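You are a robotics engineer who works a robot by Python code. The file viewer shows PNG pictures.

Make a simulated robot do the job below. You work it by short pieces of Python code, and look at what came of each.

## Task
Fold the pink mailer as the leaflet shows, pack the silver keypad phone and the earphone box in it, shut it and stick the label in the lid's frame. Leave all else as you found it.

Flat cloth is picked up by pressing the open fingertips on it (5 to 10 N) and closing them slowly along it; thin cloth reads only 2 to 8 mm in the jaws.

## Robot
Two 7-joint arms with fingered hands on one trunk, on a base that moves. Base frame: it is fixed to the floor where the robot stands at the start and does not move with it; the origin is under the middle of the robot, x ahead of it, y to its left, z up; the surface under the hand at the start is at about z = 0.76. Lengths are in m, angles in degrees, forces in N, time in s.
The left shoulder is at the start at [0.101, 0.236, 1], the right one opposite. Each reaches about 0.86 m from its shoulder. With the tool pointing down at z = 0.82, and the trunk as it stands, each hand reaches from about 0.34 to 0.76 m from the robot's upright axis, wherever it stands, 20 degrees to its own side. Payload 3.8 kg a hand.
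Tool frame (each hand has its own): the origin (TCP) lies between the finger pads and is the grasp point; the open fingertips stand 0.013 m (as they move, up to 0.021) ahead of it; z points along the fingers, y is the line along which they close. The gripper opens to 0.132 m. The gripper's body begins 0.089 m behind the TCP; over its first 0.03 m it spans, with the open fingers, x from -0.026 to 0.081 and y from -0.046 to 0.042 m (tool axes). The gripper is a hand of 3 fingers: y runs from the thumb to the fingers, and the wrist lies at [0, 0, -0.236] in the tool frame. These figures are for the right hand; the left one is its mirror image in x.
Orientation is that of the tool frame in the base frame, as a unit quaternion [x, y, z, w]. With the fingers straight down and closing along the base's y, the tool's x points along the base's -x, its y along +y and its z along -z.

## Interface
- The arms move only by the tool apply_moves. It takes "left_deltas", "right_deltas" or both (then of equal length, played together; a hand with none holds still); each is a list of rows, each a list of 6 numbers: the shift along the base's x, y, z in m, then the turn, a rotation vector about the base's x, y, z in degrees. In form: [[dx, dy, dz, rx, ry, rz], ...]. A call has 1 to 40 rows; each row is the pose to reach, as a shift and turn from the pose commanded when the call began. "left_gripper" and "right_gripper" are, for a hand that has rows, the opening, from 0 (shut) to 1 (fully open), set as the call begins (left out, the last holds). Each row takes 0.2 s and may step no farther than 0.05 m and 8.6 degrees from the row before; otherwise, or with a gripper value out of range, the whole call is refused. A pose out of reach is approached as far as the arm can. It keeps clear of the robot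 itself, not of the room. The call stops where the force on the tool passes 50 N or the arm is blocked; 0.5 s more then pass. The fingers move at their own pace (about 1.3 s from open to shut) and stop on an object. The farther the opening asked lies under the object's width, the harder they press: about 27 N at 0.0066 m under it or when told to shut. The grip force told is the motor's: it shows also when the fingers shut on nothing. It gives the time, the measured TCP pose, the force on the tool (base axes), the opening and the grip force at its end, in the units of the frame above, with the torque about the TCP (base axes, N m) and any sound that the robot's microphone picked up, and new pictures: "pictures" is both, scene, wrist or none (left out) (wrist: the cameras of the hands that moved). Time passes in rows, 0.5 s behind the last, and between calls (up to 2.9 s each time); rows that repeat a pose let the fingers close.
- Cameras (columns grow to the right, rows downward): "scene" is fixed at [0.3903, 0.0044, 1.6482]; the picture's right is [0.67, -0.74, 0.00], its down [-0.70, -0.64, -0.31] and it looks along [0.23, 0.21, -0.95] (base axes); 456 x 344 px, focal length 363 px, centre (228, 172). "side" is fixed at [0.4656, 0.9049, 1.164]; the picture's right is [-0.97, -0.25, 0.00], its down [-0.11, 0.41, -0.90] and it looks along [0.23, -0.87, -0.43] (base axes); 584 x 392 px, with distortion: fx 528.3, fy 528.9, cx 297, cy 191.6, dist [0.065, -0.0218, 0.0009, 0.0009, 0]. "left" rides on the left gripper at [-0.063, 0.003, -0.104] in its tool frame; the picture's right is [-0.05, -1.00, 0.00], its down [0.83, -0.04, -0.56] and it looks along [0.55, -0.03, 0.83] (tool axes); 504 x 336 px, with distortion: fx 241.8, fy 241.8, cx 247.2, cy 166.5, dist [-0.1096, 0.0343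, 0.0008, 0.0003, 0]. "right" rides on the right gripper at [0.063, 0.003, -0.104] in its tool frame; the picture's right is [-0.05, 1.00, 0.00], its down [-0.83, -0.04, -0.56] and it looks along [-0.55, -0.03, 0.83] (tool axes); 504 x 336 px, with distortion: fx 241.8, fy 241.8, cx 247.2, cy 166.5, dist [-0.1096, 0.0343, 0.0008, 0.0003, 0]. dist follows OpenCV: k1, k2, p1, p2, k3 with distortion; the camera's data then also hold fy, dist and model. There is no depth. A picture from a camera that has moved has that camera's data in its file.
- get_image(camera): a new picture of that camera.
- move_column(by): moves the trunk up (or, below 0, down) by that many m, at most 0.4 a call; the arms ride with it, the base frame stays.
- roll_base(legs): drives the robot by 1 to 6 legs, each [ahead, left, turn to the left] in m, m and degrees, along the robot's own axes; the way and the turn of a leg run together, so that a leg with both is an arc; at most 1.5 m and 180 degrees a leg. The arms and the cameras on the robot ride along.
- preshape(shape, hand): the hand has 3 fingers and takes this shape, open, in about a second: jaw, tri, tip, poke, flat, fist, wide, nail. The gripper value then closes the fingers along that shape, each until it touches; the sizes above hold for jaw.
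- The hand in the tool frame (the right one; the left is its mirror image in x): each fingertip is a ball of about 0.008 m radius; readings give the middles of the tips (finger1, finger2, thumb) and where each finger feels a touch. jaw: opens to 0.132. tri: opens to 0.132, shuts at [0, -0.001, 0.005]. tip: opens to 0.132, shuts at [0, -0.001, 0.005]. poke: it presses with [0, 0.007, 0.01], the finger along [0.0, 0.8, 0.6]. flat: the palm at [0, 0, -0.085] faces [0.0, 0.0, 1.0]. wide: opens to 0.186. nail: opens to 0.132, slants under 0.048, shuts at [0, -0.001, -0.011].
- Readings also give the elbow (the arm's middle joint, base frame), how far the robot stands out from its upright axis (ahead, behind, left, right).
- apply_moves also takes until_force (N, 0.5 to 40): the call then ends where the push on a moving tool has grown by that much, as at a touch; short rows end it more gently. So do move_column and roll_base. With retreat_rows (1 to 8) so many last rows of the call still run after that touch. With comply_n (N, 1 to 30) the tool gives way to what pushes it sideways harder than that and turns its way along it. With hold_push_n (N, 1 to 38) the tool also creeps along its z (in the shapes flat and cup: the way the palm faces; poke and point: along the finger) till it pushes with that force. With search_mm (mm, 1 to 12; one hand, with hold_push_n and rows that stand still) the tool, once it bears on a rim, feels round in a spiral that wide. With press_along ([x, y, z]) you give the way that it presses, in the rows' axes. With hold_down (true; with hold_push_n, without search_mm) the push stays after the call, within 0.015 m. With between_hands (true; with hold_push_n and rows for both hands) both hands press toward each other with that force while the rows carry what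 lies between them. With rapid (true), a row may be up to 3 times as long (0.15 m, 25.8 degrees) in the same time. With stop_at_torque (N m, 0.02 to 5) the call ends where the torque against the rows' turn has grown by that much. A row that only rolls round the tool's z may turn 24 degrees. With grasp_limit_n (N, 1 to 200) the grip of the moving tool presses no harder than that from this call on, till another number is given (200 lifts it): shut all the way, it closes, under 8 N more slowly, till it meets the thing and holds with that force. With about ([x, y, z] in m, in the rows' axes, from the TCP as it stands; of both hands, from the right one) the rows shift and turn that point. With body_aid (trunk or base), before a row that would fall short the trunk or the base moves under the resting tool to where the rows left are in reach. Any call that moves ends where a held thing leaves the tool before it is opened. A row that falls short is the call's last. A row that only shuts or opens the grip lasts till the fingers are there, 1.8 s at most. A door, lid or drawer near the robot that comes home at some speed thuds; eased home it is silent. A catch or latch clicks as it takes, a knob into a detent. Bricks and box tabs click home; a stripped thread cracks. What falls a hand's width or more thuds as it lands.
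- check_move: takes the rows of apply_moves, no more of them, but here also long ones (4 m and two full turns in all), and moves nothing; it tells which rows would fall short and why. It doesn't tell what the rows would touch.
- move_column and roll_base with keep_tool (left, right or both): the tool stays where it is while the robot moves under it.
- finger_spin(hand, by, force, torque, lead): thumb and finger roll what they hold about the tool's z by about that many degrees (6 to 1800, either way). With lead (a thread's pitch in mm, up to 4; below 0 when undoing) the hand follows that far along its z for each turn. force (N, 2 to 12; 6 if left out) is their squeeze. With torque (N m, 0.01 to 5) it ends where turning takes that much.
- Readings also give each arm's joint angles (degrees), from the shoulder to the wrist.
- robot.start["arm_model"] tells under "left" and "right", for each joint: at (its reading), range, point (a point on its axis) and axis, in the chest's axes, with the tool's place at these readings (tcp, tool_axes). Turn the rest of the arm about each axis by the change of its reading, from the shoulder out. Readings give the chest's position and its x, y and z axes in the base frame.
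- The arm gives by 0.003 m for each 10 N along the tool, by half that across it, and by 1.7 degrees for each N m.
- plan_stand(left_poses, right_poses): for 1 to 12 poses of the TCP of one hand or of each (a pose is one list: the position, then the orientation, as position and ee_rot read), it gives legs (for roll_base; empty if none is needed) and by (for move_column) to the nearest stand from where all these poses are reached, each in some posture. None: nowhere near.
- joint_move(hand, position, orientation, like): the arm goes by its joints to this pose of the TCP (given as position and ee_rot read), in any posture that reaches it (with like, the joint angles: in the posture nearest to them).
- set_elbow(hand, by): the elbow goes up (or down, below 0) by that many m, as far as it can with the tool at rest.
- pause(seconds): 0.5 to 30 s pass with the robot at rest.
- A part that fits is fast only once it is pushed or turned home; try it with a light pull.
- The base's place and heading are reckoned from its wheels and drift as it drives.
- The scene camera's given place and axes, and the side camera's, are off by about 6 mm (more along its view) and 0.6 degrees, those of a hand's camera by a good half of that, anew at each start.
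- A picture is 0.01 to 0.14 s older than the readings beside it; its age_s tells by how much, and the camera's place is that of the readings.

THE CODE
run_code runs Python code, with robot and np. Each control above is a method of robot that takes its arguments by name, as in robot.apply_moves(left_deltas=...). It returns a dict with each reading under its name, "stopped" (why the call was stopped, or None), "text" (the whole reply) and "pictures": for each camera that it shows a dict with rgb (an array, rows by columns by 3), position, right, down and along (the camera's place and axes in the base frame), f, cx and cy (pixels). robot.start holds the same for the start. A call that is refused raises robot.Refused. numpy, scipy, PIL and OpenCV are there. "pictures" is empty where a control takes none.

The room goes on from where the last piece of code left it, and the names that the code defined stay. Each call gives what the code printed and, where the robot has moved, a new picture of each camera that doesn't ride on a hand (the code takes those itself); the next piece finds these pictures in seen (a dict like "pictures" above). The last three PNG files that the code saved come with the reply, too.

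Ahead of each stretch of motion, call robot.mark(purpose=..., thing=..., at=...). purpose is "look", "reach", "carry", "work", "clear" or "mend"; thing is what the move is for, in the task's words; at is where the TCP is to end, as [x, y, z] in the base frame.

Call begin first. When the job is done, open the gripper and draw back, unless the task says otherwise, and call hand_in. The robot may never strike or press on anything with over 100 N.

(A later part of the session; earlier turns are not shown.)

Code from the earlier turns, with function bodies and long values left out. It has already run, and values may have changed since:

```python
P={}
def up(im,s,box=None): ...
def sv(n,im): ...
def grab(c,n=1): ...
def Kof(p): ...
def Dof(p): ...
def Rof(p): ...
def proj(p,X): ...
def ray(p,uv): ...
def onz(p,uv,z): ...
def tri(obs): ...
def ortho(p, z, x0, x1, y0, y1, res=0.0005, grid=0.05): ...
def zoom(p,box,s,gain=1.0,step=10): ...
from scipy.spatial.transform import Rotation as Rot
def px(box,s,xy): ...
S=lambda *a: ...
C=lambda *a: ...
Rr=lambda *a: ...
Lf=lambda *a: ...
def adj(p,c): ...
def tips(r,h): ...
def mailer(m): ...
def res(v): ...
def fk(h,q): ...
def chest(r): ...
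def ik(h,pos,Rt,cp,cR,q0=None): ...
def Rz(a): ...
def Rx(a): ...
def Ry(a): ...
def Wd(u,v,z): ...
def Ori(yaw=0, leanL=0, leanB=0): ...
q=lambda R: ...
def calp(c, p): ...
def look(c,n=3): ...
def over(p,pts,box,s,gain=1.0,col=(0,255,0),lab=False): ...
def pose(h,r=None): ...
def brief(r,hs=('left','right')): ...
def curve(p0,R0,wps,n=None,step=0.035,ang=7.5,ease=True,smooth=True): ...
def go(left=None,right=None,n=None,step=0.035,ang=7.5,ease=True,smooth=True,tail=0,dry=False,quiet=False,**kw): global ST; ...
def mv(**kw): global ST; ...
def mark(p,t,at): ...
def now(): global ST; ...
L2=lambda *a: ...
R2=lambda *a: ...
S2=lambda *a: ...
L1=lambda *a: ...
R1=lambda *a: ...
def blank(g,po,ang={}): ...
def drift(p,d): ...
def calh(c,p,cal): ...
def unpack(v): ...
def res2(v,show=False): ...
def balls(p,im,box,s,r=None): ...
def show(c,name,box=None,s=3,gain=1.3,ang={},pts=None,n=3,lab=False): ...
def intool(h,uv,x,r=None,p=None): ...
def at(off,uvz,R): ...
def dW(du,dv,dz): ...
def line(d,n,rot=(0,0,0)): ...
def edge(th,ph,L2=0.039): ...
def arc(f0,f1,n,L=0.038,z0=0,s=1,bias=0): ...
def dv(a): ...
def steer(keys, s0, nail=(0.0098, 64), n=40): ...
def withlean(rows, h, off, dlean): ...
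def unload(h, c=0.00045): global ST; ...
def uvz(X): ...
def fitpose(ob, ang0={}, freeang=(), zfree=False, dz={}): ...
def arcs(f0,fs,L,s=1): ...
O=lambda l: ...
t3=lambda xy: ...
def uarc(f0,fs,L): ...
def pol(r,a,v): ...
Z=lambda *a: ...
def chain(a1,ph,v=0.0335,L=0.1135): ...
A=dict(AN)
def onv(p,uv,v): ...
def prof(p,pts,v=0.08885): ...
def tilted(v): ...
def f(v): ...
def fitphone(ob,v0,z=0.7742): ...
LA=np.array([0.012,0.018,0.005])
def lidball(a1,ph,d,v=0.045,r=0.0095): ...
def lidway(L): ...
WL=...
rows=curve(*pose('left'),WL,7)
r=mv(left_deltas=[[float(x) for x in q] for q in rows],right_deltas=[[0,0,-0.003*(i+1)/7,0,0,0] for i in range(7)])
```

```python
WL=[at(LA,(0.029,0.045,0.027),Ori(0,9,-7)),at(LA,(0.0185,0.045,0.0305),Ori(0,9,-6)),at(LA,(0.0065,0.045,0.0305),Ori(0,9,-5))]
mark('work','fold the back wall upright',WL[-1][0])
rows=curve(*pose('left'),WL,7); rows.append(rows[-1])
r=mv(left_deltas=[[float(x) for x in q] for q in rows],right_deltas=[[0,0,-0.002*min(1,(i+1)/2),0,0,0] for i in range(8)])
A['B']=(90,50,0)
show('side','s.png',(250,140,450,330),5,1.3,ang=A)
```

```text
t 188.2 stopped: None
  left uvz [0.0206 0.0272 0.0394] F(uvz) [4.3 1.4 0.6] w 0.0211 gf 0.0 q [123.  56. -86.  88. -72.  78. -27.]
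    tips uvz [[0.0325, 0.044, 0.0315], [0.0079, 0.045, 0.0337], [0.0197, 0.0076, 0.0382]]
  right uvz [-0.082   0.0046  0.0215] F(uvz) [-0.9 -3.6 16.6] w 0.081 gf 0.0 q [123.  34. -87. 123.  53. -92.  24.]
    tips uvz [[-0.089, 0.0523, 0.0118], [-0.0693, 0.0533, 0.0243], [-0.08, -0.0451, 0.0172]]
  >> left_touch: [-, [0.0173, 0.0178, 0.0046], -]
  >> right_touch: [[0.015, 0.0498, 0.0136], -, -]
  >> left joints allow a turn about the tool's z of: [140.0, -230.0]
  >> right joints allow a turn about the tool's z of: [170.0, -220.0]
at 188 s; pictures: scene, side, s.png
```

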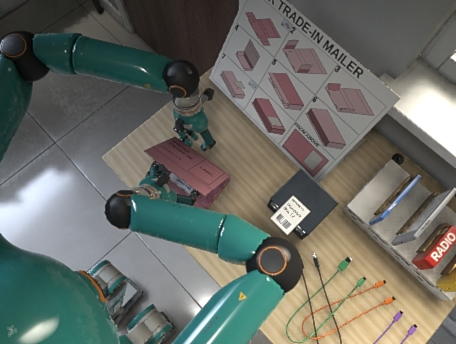

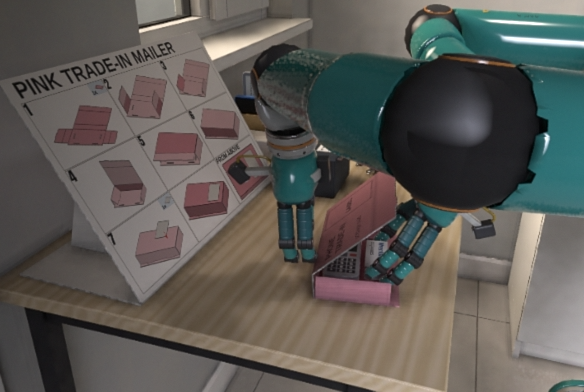

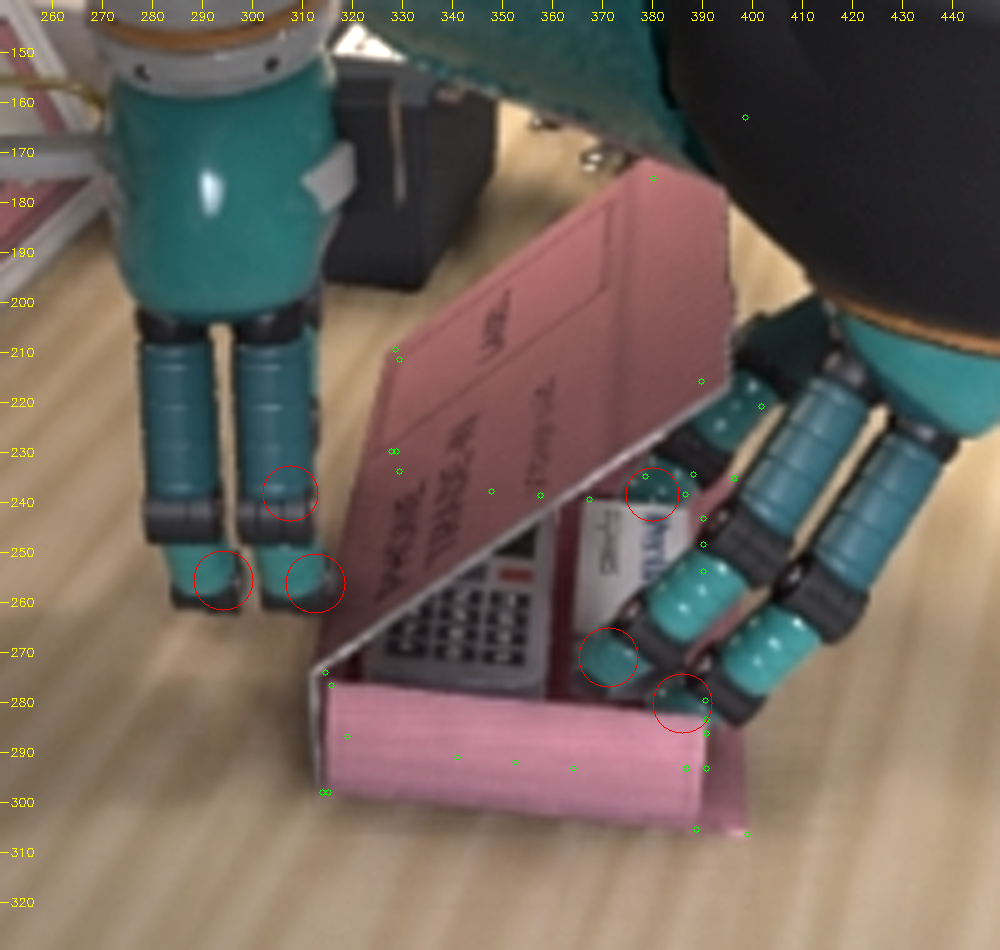

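```python
def rowsof(h,parts,p0=None):
    # parts: list of (waypoints, n); rows are deltas from the present pose
    p,R=pose(h) if p0 is None else p0; ps,Rs=p,R; out=[]
    for w,n in parts:
        if w is None: out+= [out[-1] if out else [0.]*6]*n; continue
        for q in curve(ps,Rs,w,n):
            Rq=Rot.from_rotvec(np.radians(q[3:])).as_matrix()@Rs
            out.append([float(x) for x in list(ps+np.array(q[:3])-p)+list(np.degrees(Rot.from_matrix(Rq@R.T).as_rotvec()))])
        ps,Rs=w[-1]
    return out
unload('right',0.00025); unload('left',0.00015)
La=[at(LA,(0.0035,0.045,0.0305),Ori(0,9,-5))]
Lb=[at(LA,(0.016,0.046,0.040),Ori(0,9,-5)),at(LA,(0.010,0.047,0.066),Ori(0,9,-4)),at(LA,(-0.022,0.05,0.095),Ori(0,9,-1))]
Lc=[at(LA,lidball(84,140,0.066,0.05),Ori(0,9,0)),at(LA,lidball(86,160,0.065,0.05),Ori(0,9,2)),at(LA,(-0.062,0.05,0.0475),Ori(0,9,3))]
Ra=[(Wd(-0.098,0.004,0.042),Ori(0,0,35)),(Wd(-0.145,-0.005,0.07),Ori(6,-1,30)),(Wd(-0.165,-0.05,0.085),Ori(28,-5,21)),(Wd(-0.14,-0.095,0.088),Ori(60,-10,11)),(Wd(-0.085,-0.085,0.085),Ori(84,-13,5)),(Wd(-0.052,-0.048,0.072),Ori(90,-14,3))]
lr=rowsof('left',[(La,2),(Lb,7),(Lc,7),(None,4)]); rr=rowsof('right',[(None,3),(Ra,17)])
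c=robot.check_move(left_deltas=lr,right_deltas=rr); print(c['text'])
for a,b in zip(lr,rr):
    print(np.round(np.ravel(uvz(pose('left')[0]+a[:3])),3),np.round(np.ravel(uvz(pose('right')[0]+b[:3])),3),np.round(b[3:]))
print(max(np.degrees((Rot.from_rotvec(np.radians(a[3:]))*Rot.from_rotvec(np.radians(b[3:])).inv()).magnitude()) for a,b in zip(rr,rr[1:])))
```

```text
every row is in reach
left fingertips at the last pose, as now bent (base frame): [[0.556, 0.323, 0.809], [0.532, 0.32, 0.808], [0.548, 0.286, 0.815]]
right fingertips at the last pose, as now bent (base frame): [[0.507, 0.207, 0.817], [0.504, 0.23, 0.821], [0.603, 0.228, 0.828]]
[0.018 0.027 0.038] [-0.082  0.006  0.017] [0. 0. 0.]
[0.016 0.028 0.037] [-0.082  0.006  0.017] [0. 0. 0.]
[0.027 0.029 0.043] [-0.082  0.006  0.017] [0. 0. 0.]
[0.028 0.029 0.055] [-0.09   0.005  0.032] [-1.  0. -0.]
[0.024 0.03  0.069] [-0.115  0.002  0.054] [-3.  2.  2.]
[0.018 0.03  0.08 ] [-0.144 -0.004  0.069] [-4.  5.  5.]
[0.009 0.031 0.09 ] [-0.153 -0.016  0.076] [-7.  7. 11.]
[-0.003  0.032  0.099] [-0.161 -0.032  0.082] [-9.  9. 17.]
[-0.01   0.033  0.103] [-0.165 -0.047  0.085] [-11.  12.  24.]
[-0.018  0.033  0.1  ] [-0.165 -0.059  0.086] [-13.  13.  31.]
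[-0.027  0.033  0.095] [-0.161 -0.072  0.087] [-14.  13.  38.]
[-0.034  0.033  0.088] [-0.155 -0.084  0.087] [-16.  14.  45.]
[-0.041  0.033  0.08 ] [-0.147 -0.092  0.088] [-17.  15.  52.]
[-0.046  0.033  0.071] [-0.138 -0.095  0.088] [-18.  15.  59.]
[-0.049  0.033  0.061] [-0.125 -0.094  0.088] [-20.  14.  66.]
[-0.05   0.033  0.056] [-0.108 -0.092  0.087] [-21.  13.  73.]
[-0.05   0.033  0.056] [-0.089 -0.086  0.085] [-22.  13.  80.]
[-0.05   0.033  0.056] [-0.071 -0.073  0.081] [-22.  12.  84.]
[-0.05   0.033  0.056] [-0.058 -0.056  0.075] [-22.  12.  87.]
[-0.05   0.033  0.056] [-0.052 -0.048  0.072] [-22.  12.  88.]
7.141306639866957
at 188 s; pictures: scene, side
```

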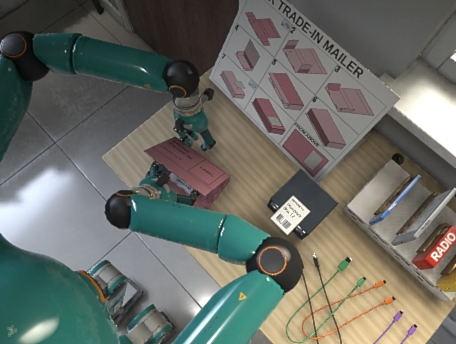

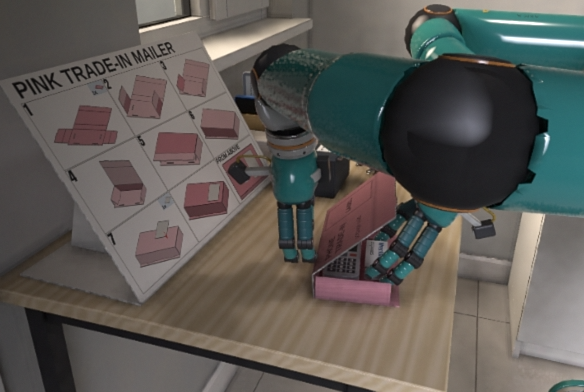

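```python
mark('work','shut the lid',Lc[-1][0])
r=mv(left_deltas=lr,right_deltas=rr)
A['B']=(85,95,0)
show('side','s.png',(280,160,450,330),6,1.3,ang=A)
show('right','r.png',None,2,1.2,ang=A)
```

```text
t 192.7 stopped: None
  left uvz [-0.0511  0.034   0.0551] F(uvz) [0.9 0.  0.5] w 0.0209 gf 0.1 q [126.  65. -86. 114. -81.  72.  -7.]
    tips uvz [[-0.0388, 0.0511, 0.0485], [-0.0635, 0.0513, 0.0475], [-0.0513, 0.0144, 0.0542]]
  right uvz [-0.0519 -0.0492  0.0667] F(uvz) [-0.  -0.1  0.3] w 0.0821 gf 0.1 q [ 118.   52.  -71.  106.   94.  -78. -105.]
    tips uvz [[-0.0986, -0.0597, 0.0554], [-0.1001, -0.0367, 0.0594], [-0.0019, -0.0486, 0.0672]]
  >> left_touch: [-, [0.0157, 0.0162, 0.0139], -]
  >> left joints allow a turn about the tool's z of: [160.0, -180.0]
  >> right joints allow a turn about the tool's z of: [280.0, -60.0]
at 193 s; pictures: scene, side, s.png, r.png
```

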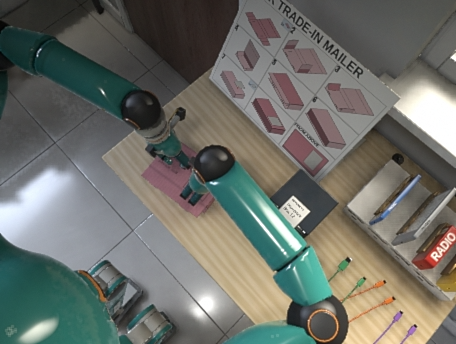

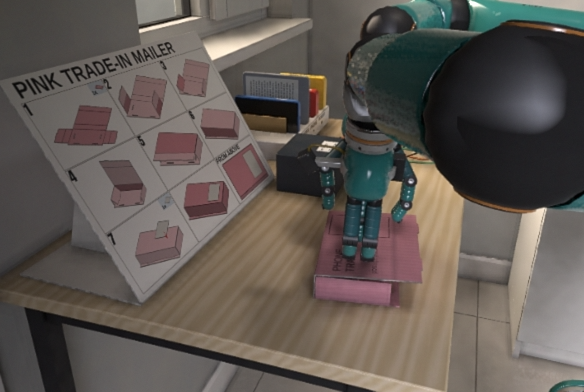

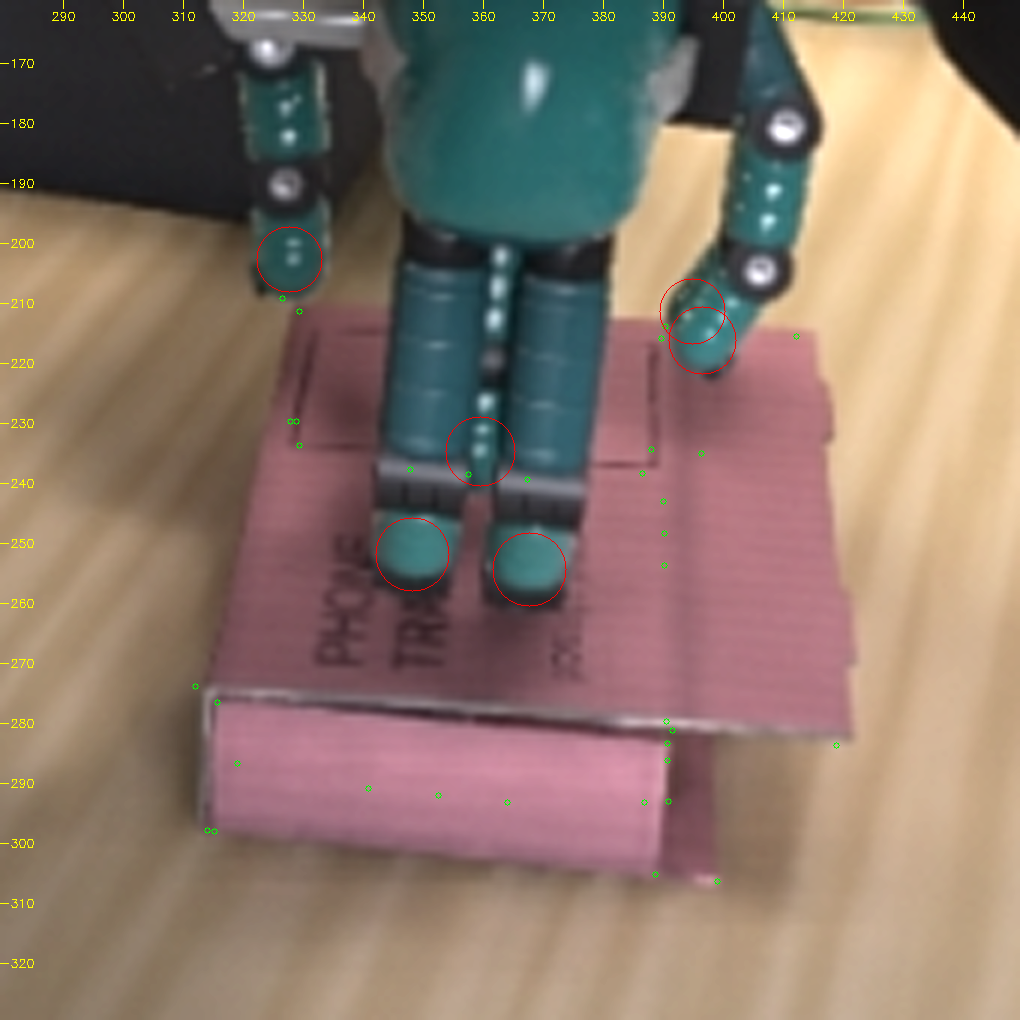

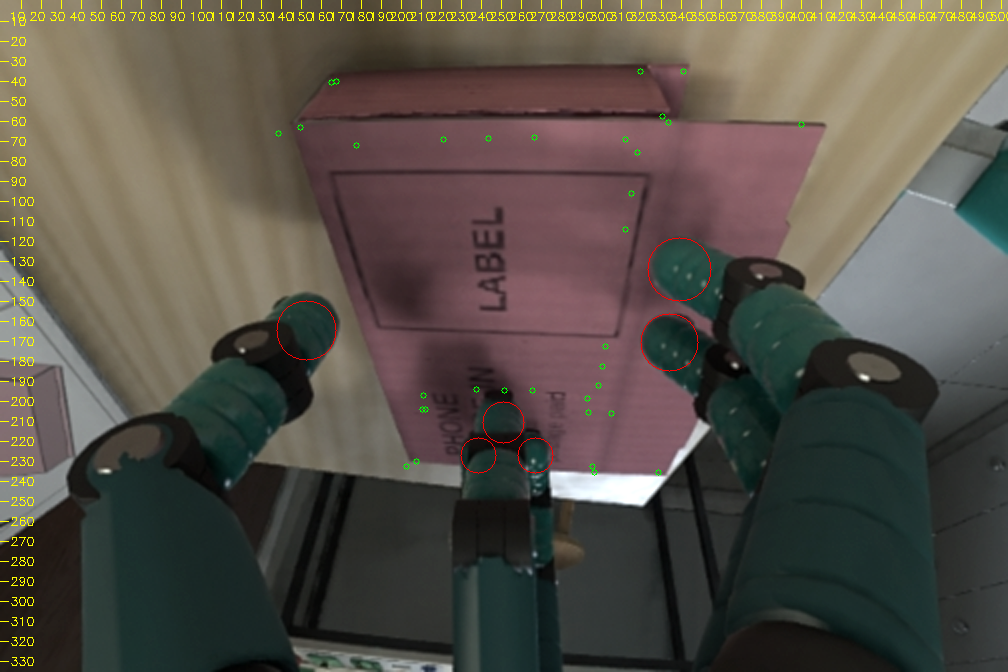

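```python
r=mv(left_deltas=[[0,0,-0.002,0,0,0]]*2,hold_push_n=8,press_along=[0,0,-1],hold_down=True)
FN=np.array([0,0.0685,0.005])
Rq=Ori(90,-8,5)
WR=[at(FN,(-0.1175,-0.05,0.054),Ori(90,-12,4)),at(FN,(-0.119,-0.05,0.036),Ori(90,-9,5)),at(FN,(-0.1175,-0.05,0.0145),Rq)]
mark('work','fold the front flap down',WR[-1][0])
r=go(right=WR,n=8,right_gripper=0.91)
A['B']=(90,91,60)
show('side','s.png',(280,160,450,330),6,1.3,ang=A)
show('right','r.png',None,2,1.2,ang=A)
```

```text
t 193.4 stopped: None
  left uvz [-0.0502  0.0338  0.0506] F(uvz) [0.8 2.4 7.4] w 0.021 gf 0.0 q [126.  65. -86. 114. -82.  72.  -7.]
    tips uvz [[-0.0379, 0.0509, 0.044], [-0.0623, 0.049, 0.0418], [-0.0504, 0.0142, 0.0497]]
  right uvz [-0.052  -0.049   0.0671] F(uvz) [-0.1  0.5 -0.4] w 0.0821 gf 0.0 q [ 118.   52.  -71.  106.   94.  -78. -105.]
    tips uvz [[-0.0987, -0.0595, 0.0556], [-0.1003, -0.0365, 0.0596], [-0.0021, -0.0484, 0.0677]]
  >> left_still pressing with: 8
  >> left_touch: [-, [0.0154, 0.0167, 0.0141], -]
  >> left joints allow a turn about the tool's z of: [160.0, -180.0]
t 195.4 stopped: None
  left uvz [-0.052   0.0341  0.0523] F(uvz) [1.1 1.4 8.6] w 0.0209 gf 0.1 q [126.  65. -86. 114. -82.  72.  -7.]
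    tips uvz [[-0.0397, 0.0512, 0.0457], [-0.0641, 0.0493, 0.0435], [-0.0522, 0.0145, 0.0514]]
  right uvz [-0.0519 -0.0512  0.0286] F(uvz) [-0.9 -0.8  4.9] w 0.1208 gf 0.1 q [ 117.   48.  -75.  104.   90.  -80. -103.]
    tips uvz [[-0.1217, -0.0616, 0.018], [-0.1199, -0.038, 0.0202], [0.0175, -0.0511, 0.0295]]
  >> left_still pressing with: 8
  >> left_touch: [-, [0.016, 0.0158, 0.0137], -]
  >> right_touch: [[0.0125, 0.0664, 0.0087], [-0.011, 0.0643, 0.01], -]
  >> right joints allow a turn about the tool's z of: [270.0, -70.0]
at 196 s; pictures: scene, side, s.png, r.png
```

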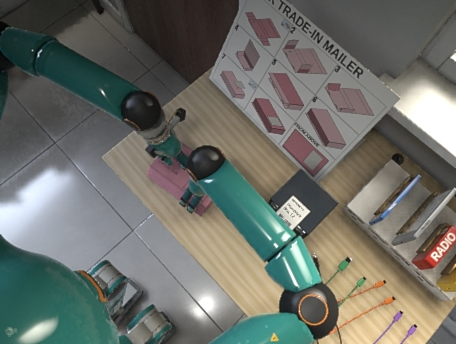

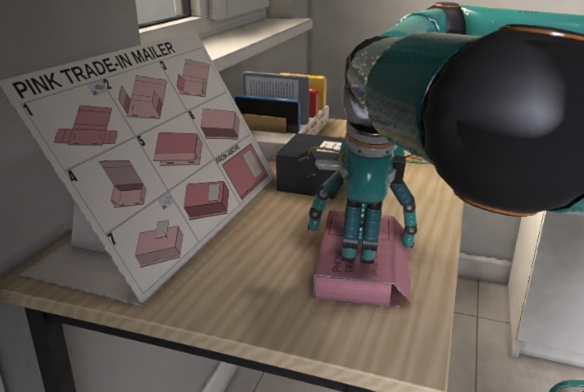

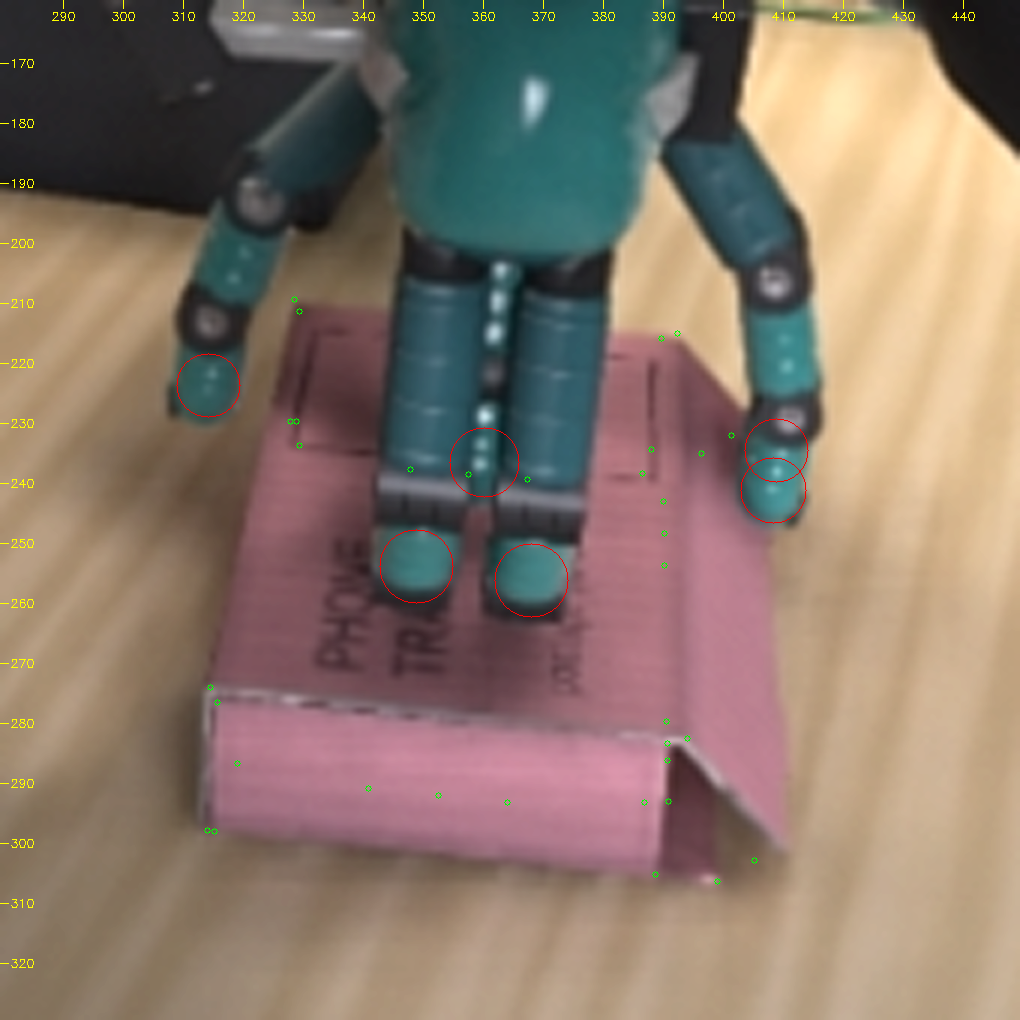

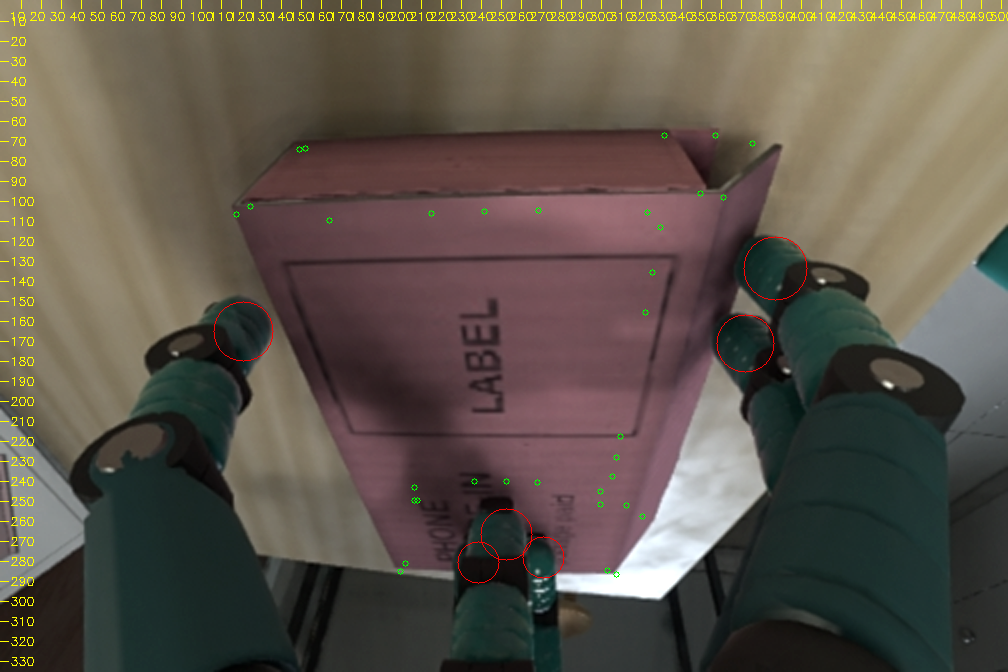

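```python
prof(P['side'],[(398.5,306),(313.5,297.5),(314,274.5),(393,282.5),(411,301.5)])
d=dW(0.003,0,-0.0055)
rows=[list(map(float,d*min(1,(i+1)/3)))+[0,0,0] for i in range(8)]
mark('work','front flap tabs into their slots',pose('right')[0]+d)
r=mv(right_deltas=rows,right_gripper=0.70,grasp_limit_n=12)
A['B']=(90,91,89)
show('side','s.png',(280,200,450,330),7,1.3,pts={})
show('right','r.png',None,2,1.2,pts={})
```

```text
[-0.1049  0.0888  0.0005] len 0.1056 ang 0.1
[0.0007 0.0888 0.0005] len 0.0345 ang 90.1
[0.0007 0.0888 0.0351] len 0.0964 ang -179.4
[-0.0957  0.0888  0.0341] len 0.0344 ang -133.2
[-0.1192  0.0888  0.009 ]
t 197.2 stopped: stopped in row 5 (right hand): the held thing left the tool; the commanded pose is now the measured one
  left uvz [-0.0519  0.0338  0.0526] F(uvz) [1.  0.4 9.2] w 0.0202 gf 0.0 q [126.  65. -86. 114. -82.  72.  -7.]
    tips uvz [[-0.0398, 0.0506, 0.0444], [-0.0636, 0.0511, 0.0439], [-0.0521, 0.0142, 0.0517]]
  right uvz [-0.0509 -0.0518  0.0225] F(uvz) [-2.6  0.3  1.2] w 0.1155 gf 5.2 q [ 117.   47.  -75.  103.   90.  -80. -104.]
    tips uvz [[-0.1171, -0.0625, 0.0112], [-0.1163, -0.0389, 0.0141], [0.0092, -0.051, 0.0211]]
  >> left_mean force: [0.65, 1.21, 7.82]
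  >> left_still pressing with: 8
  >> left_touch: [-, [0.0169, 0.0157, 0.0141], -]
  >> right_mean force: [-2.32, 0.24, 3.53]
  >> right_touch: [[0.0118, 0.0617, 0.0088], [-0.0108, 0.059, 0.0093], -]
  >> right joints allow a turn about the tool's z of: [270.0, -60.0]
  >> stopped in row 5 (right hand): the held thing left the tool; the commanded pose is now the measured one
at 197 s; pictures: scene, side, s.png, r.png
```

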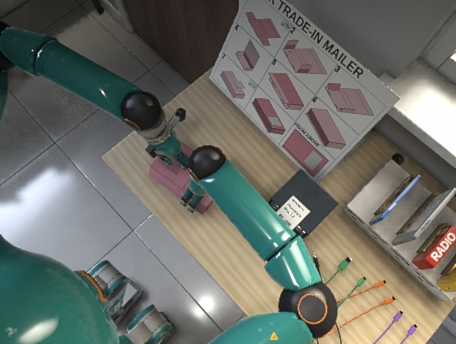

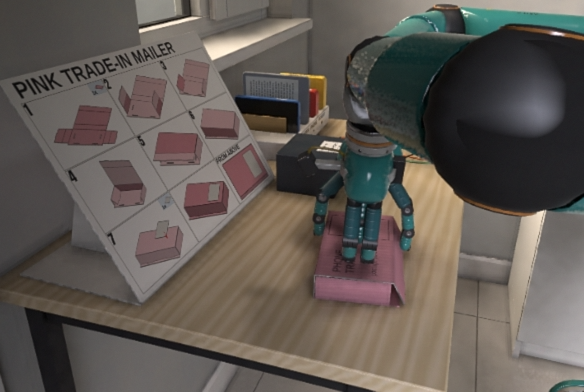

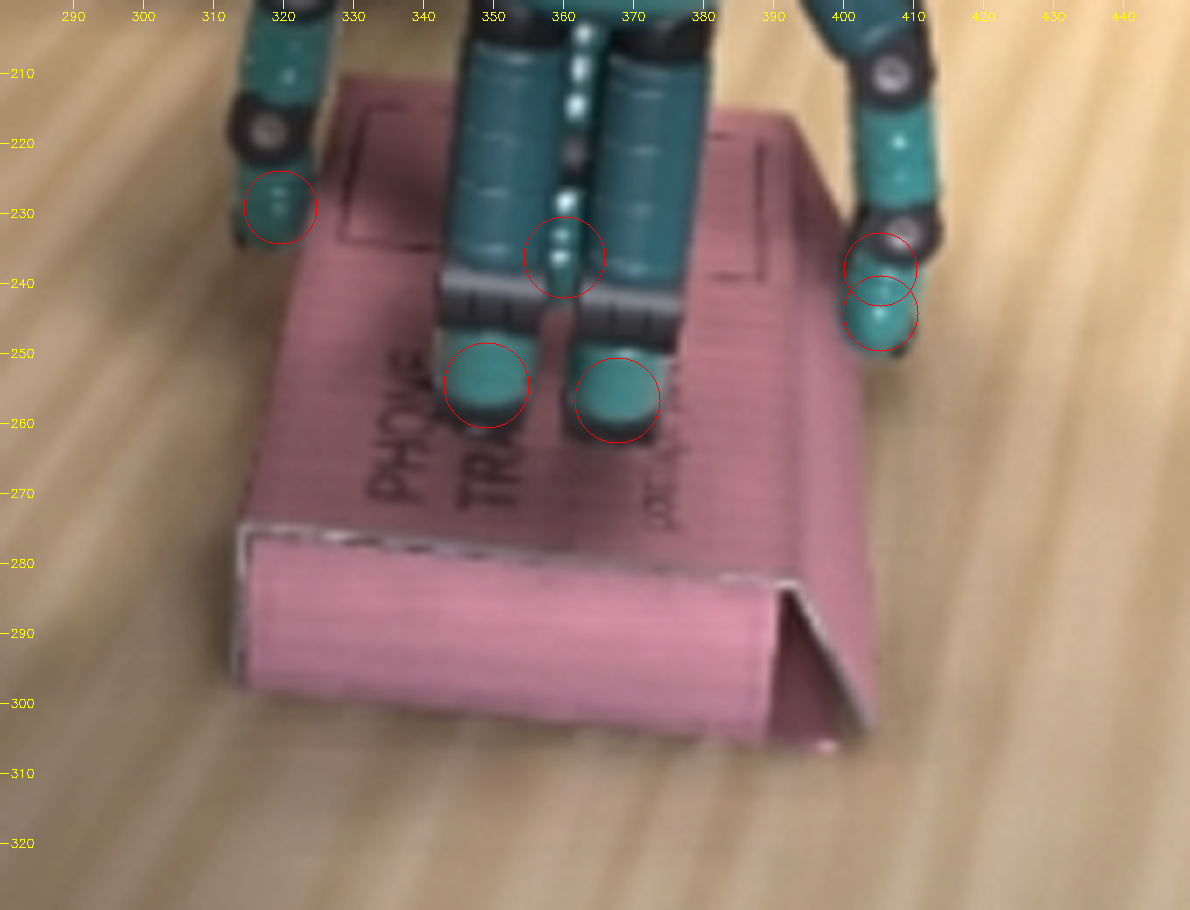

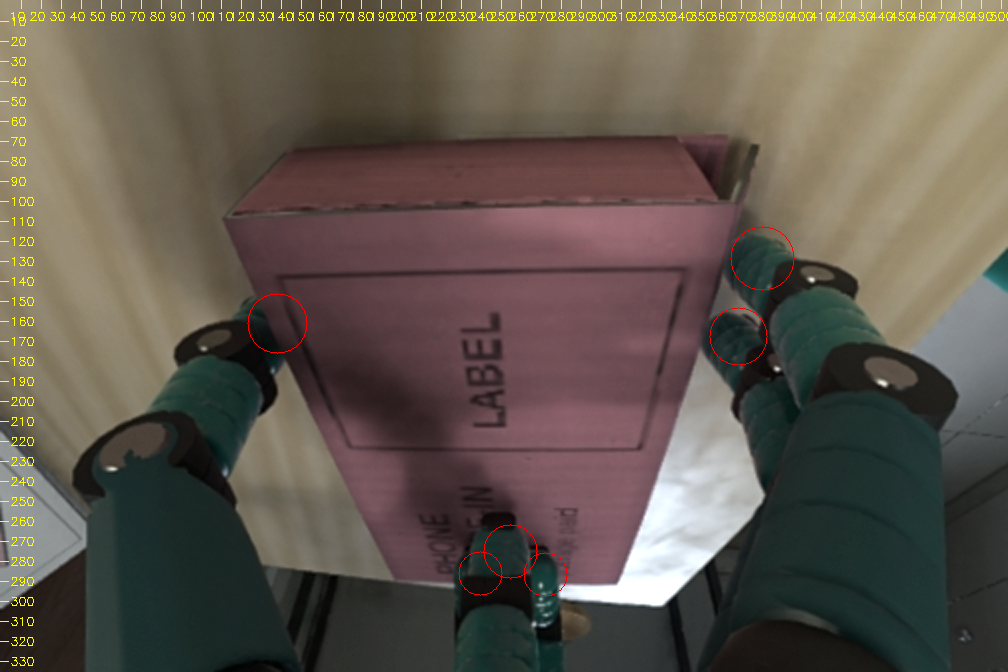

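```python
d=dW(0.0015,0,-0.0005)
rows=[list(map(float,d*min(1,(i+1)/3)))+[0,0,0] for i in range(7)]
r=mv(right_deltas=rows,right_gripper=0.68,grasp_limit_n=14)
show('side','s.png',(280,200,450,330),7,1.3,pts={})
show('right','r.png',None,2,1.2,pts={})
```

```text
t 198.8 stopped: stopped in row 5 (right hand): the held thing left the tool; the commanded pose is now the measured one
  left uvz [-0.0517  0.0337  0.0525] F(uvz) [ 2.4 -0.3  8.8] w 0.0205 gf 0.0 q [126.  65. -86. 114. -82.  72.  -7.]
    tips uvz [[-0.0396, 0.0507, 0.0452], [-0.0634, 0.051, 0.0438], [-0.0519, 0.014, 0.0516]]
  right uvz [-0.0491 -0.0509  0.0217] F(uvz) [-2.7 -0.2  0.5] w 0.1132 gf 5.0 q [ 117.   47.  -75.  103.   90.  -80. -104.]
    tips uvz [[-0.1151, -0.0613, 0.0109], [-0.1126, -0.0377, 0.0132], [0.011, -0.0502, 0.0202]]
  >> left_mean force: [1.55, 0.2, 7.41]
  >> left_still pressing with: 8
  >> left_touch: [-, [0.0158, 0.0164, 0.0142], -]
  >> right_mean force: [-3.8, 0.79, 1.17]
  >> right_touch: [[0.0115, 0.0604, 0.0089], [-0.0106, 0.0584, 0.0088], [0.0003, -0.0512, 0.0039]]
  >> right joints allow a turn about the tool's z of: [270.0, -60.0]
  >> stopped in row 5 (right hand): the held thing left the tool; the commanded pose is now the measured one
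at 199 s; pictures: scene, side, s.png, r.png
```

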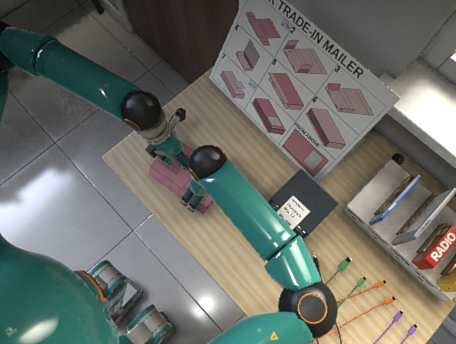

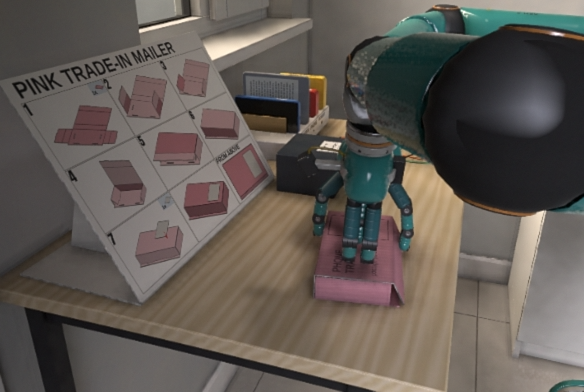

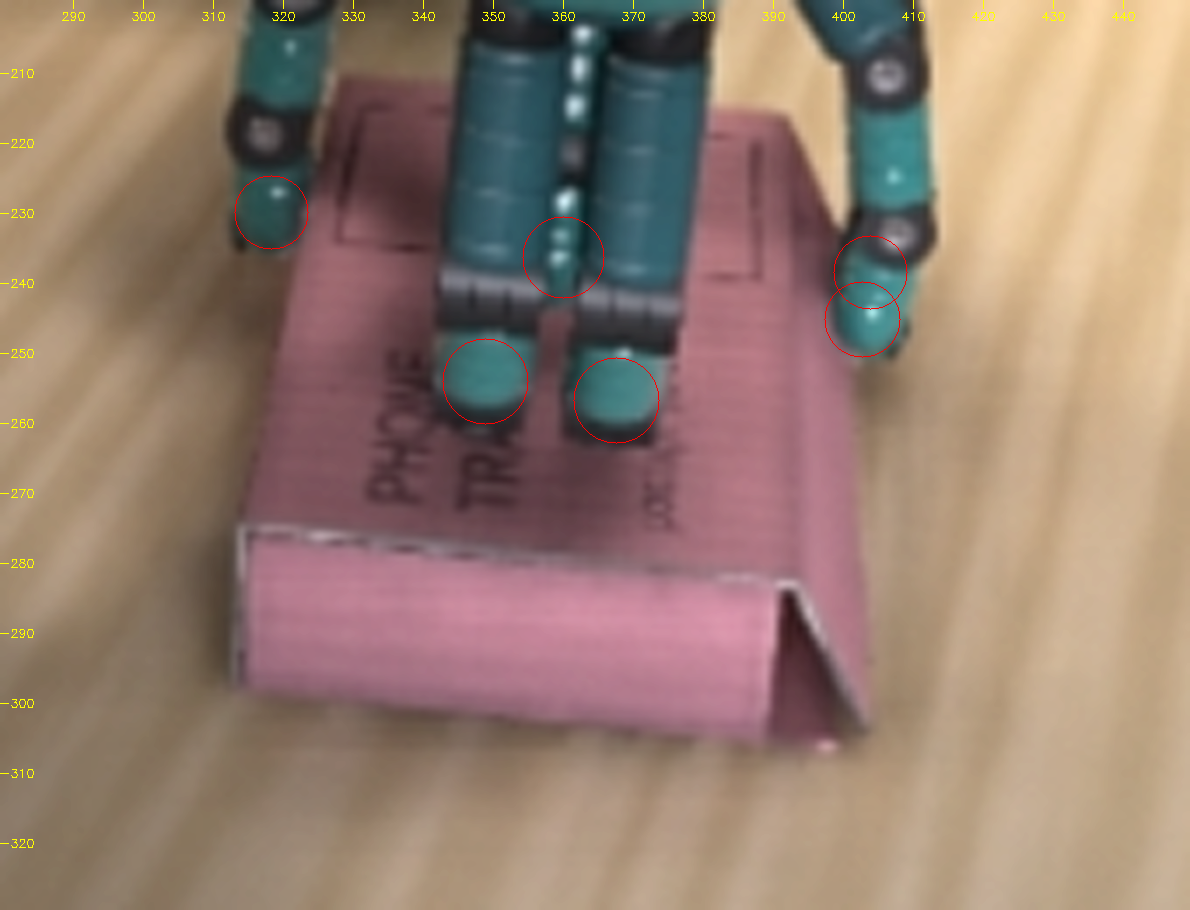

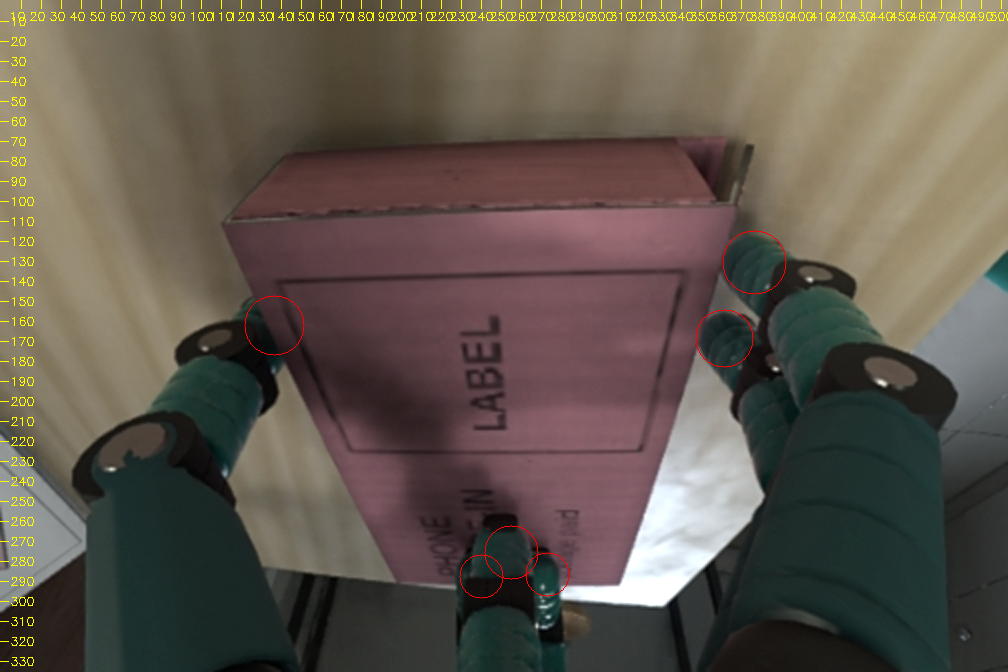

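```python
r=mv(right_deltas=[[0.]*6],right_gripper=0.0,grasp_limit_n=14)
show('side','s.png',(280,200,450,330),7,1.3,pts={})
show('right','r.png',None,2,1.2,pts={})
```

```text
t 199.5 stopped: None
  left uvz [-0.0516  0.0336  0.0525] F(uvz) [0.9 0.  8.9] w 0.0202 gf 0.0 q [126.  65. -86. 114. -82.  72.  -7.]
    tips uvz [[-0.0393, 0.0507, 0.0441], [-0.0633, 0.051, 0.0438], [-0.0518, 0.014, 0.0516]]
  right uvz [-0.0486 -0.051   0.0213] F(uvz) [-3.2  0.7  0. ] w 0.1102 gf 8.8 q [ 117.   47.  -75.  103.   90.  -80. -104.]
    tips uvz [[-0.1123, -0.0618, 0.0114], [-0.1119, -0.0378, 0.0129], [0.01, -0.0507, 0.0203]]
  >> left_mean force: [1.34, -0.46, 8.61]
  >> left_still pressing with: 8
  >> left_touch: [[-0.0069, 0.0171, 0.0147], [0.0165, 0.0166, 0.0138], -]
  >> right_mean force: [-2.47, 0.23, 0.36]
  >> right_touch: [[0.0121, 0.0578, 0.0078], [-0.0114, 0.0563, 0.008], [0.0001, -0.0505, 0.0052]]
  >> right joints allow a turn about the tool's z of: [270.0, -60.0]
at 200 s; pictures: scene, side, s.png, r.png
```

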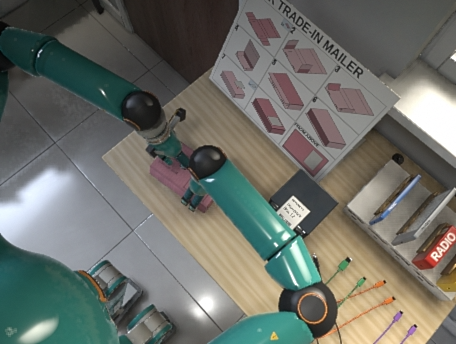

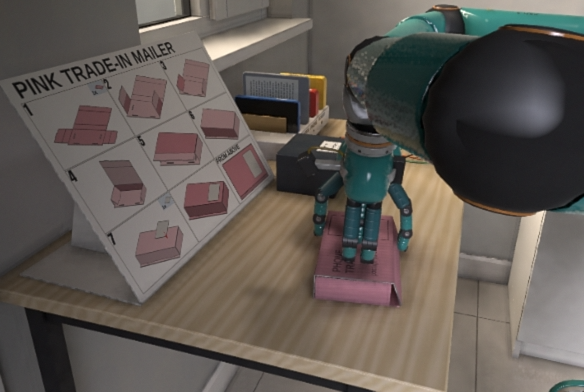

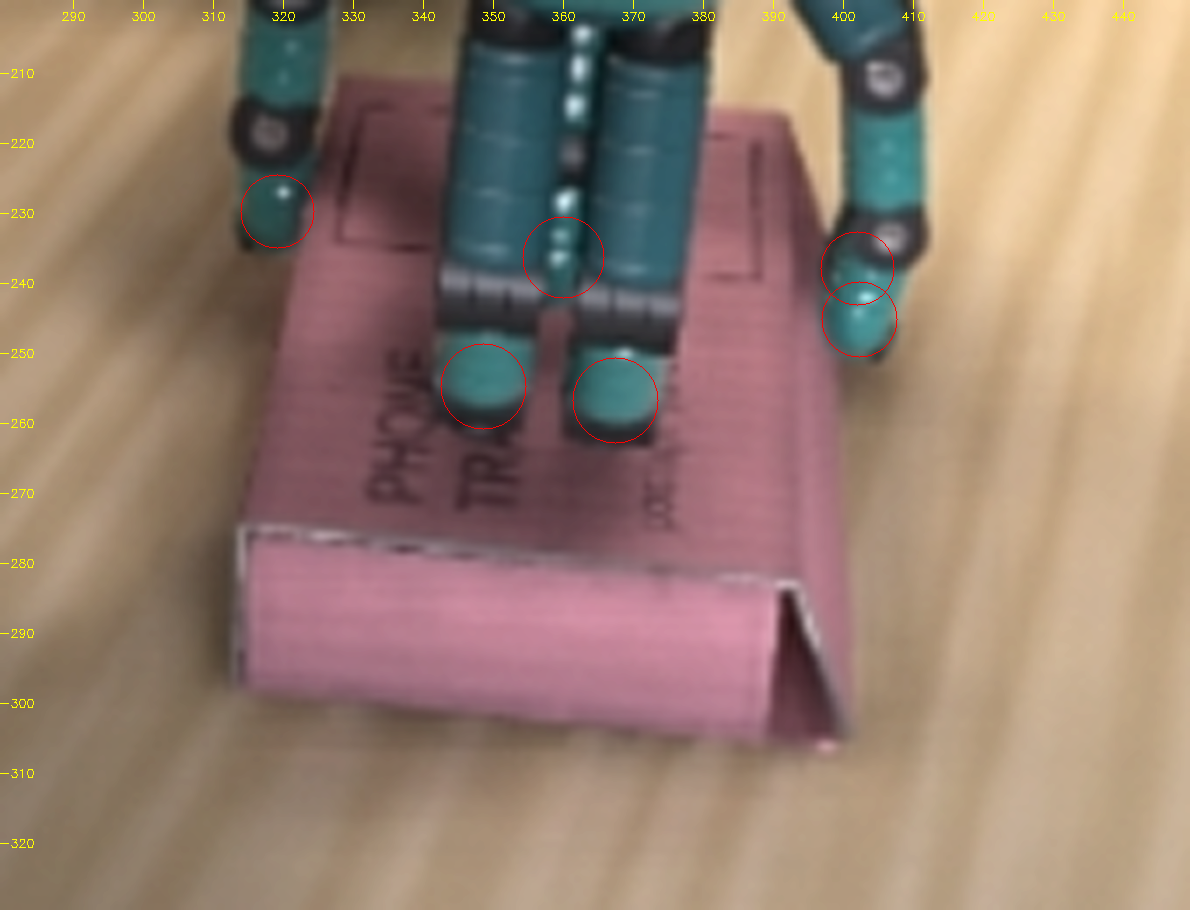

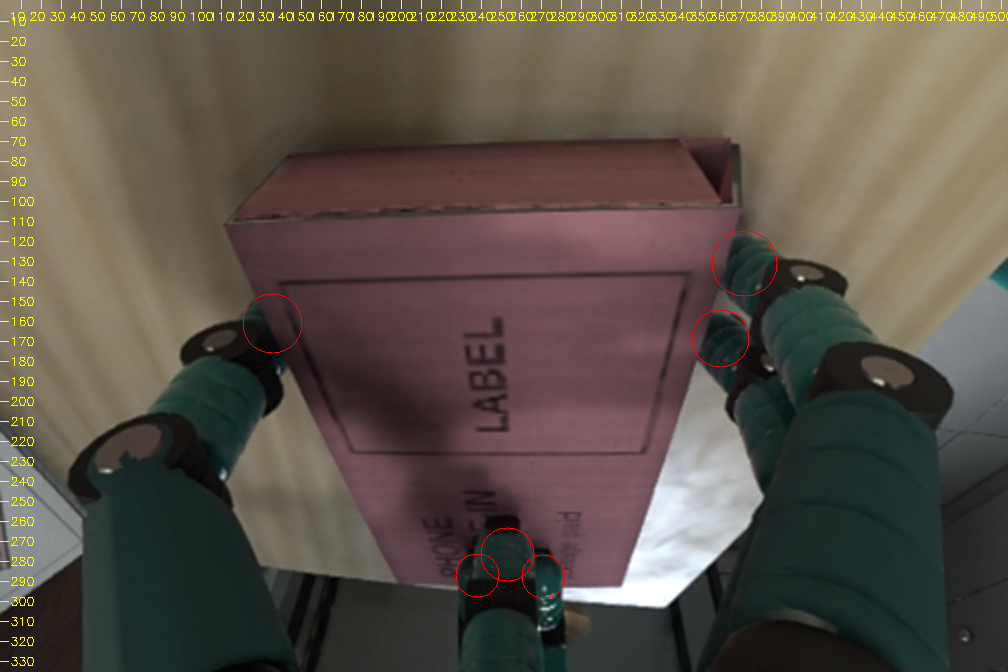

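```python
ST=robot.pause(seconds=1.2); brief(ST)
show('side','s.png',(280,200,450,330),7,1.3,pts={})
show('right','r.png',None,2,1.2,pts={})
```

```text
t 200.9 stopped: None
  left uvz [-0.0517  0.0337  0.0525] F(uvz) [ 0.4 -0.8  7.8] w 0.0201 gf 0.1 q [126.  65. -86. 114. -82.  72.  -7.]
    tips uvz [[-0.0394, 0.0507, 0.0441], [-0.0634, 0.051, 0.0438], [-0.0519, 0.014, 0.0516]]
  right uvz [-0.0495 -0.0511  0.0224] F(uvz) [-2.2  1.1 -0.2] w 0.1056 gf 13.9 q [ 117.   47.  -75.  103.   90.  -80. -104.]
    tips uvz [[-0.1113, -0.0614, 0.0105], [-0.11, -0.0379, 0.0137], [0.0072, -0.051, 0.0205]]
  >> left_mean force: [1.1, -0.04, 8.49]
  >> left_still pressing with: 8
  >> left_touch: [-, [0.0164, 0.0169, 0.0144], -]
  >> right_mean force: [-1.38, 0.16, 0.01]
  >> right_touch: [[0.0129, 0.0566, 0.0085], [-0.0113, 0.0567, 0.0078], [0.0003, -0.0508, 0.0042]]
at 201 s; pictures: scene, side, s.png, r.png
```

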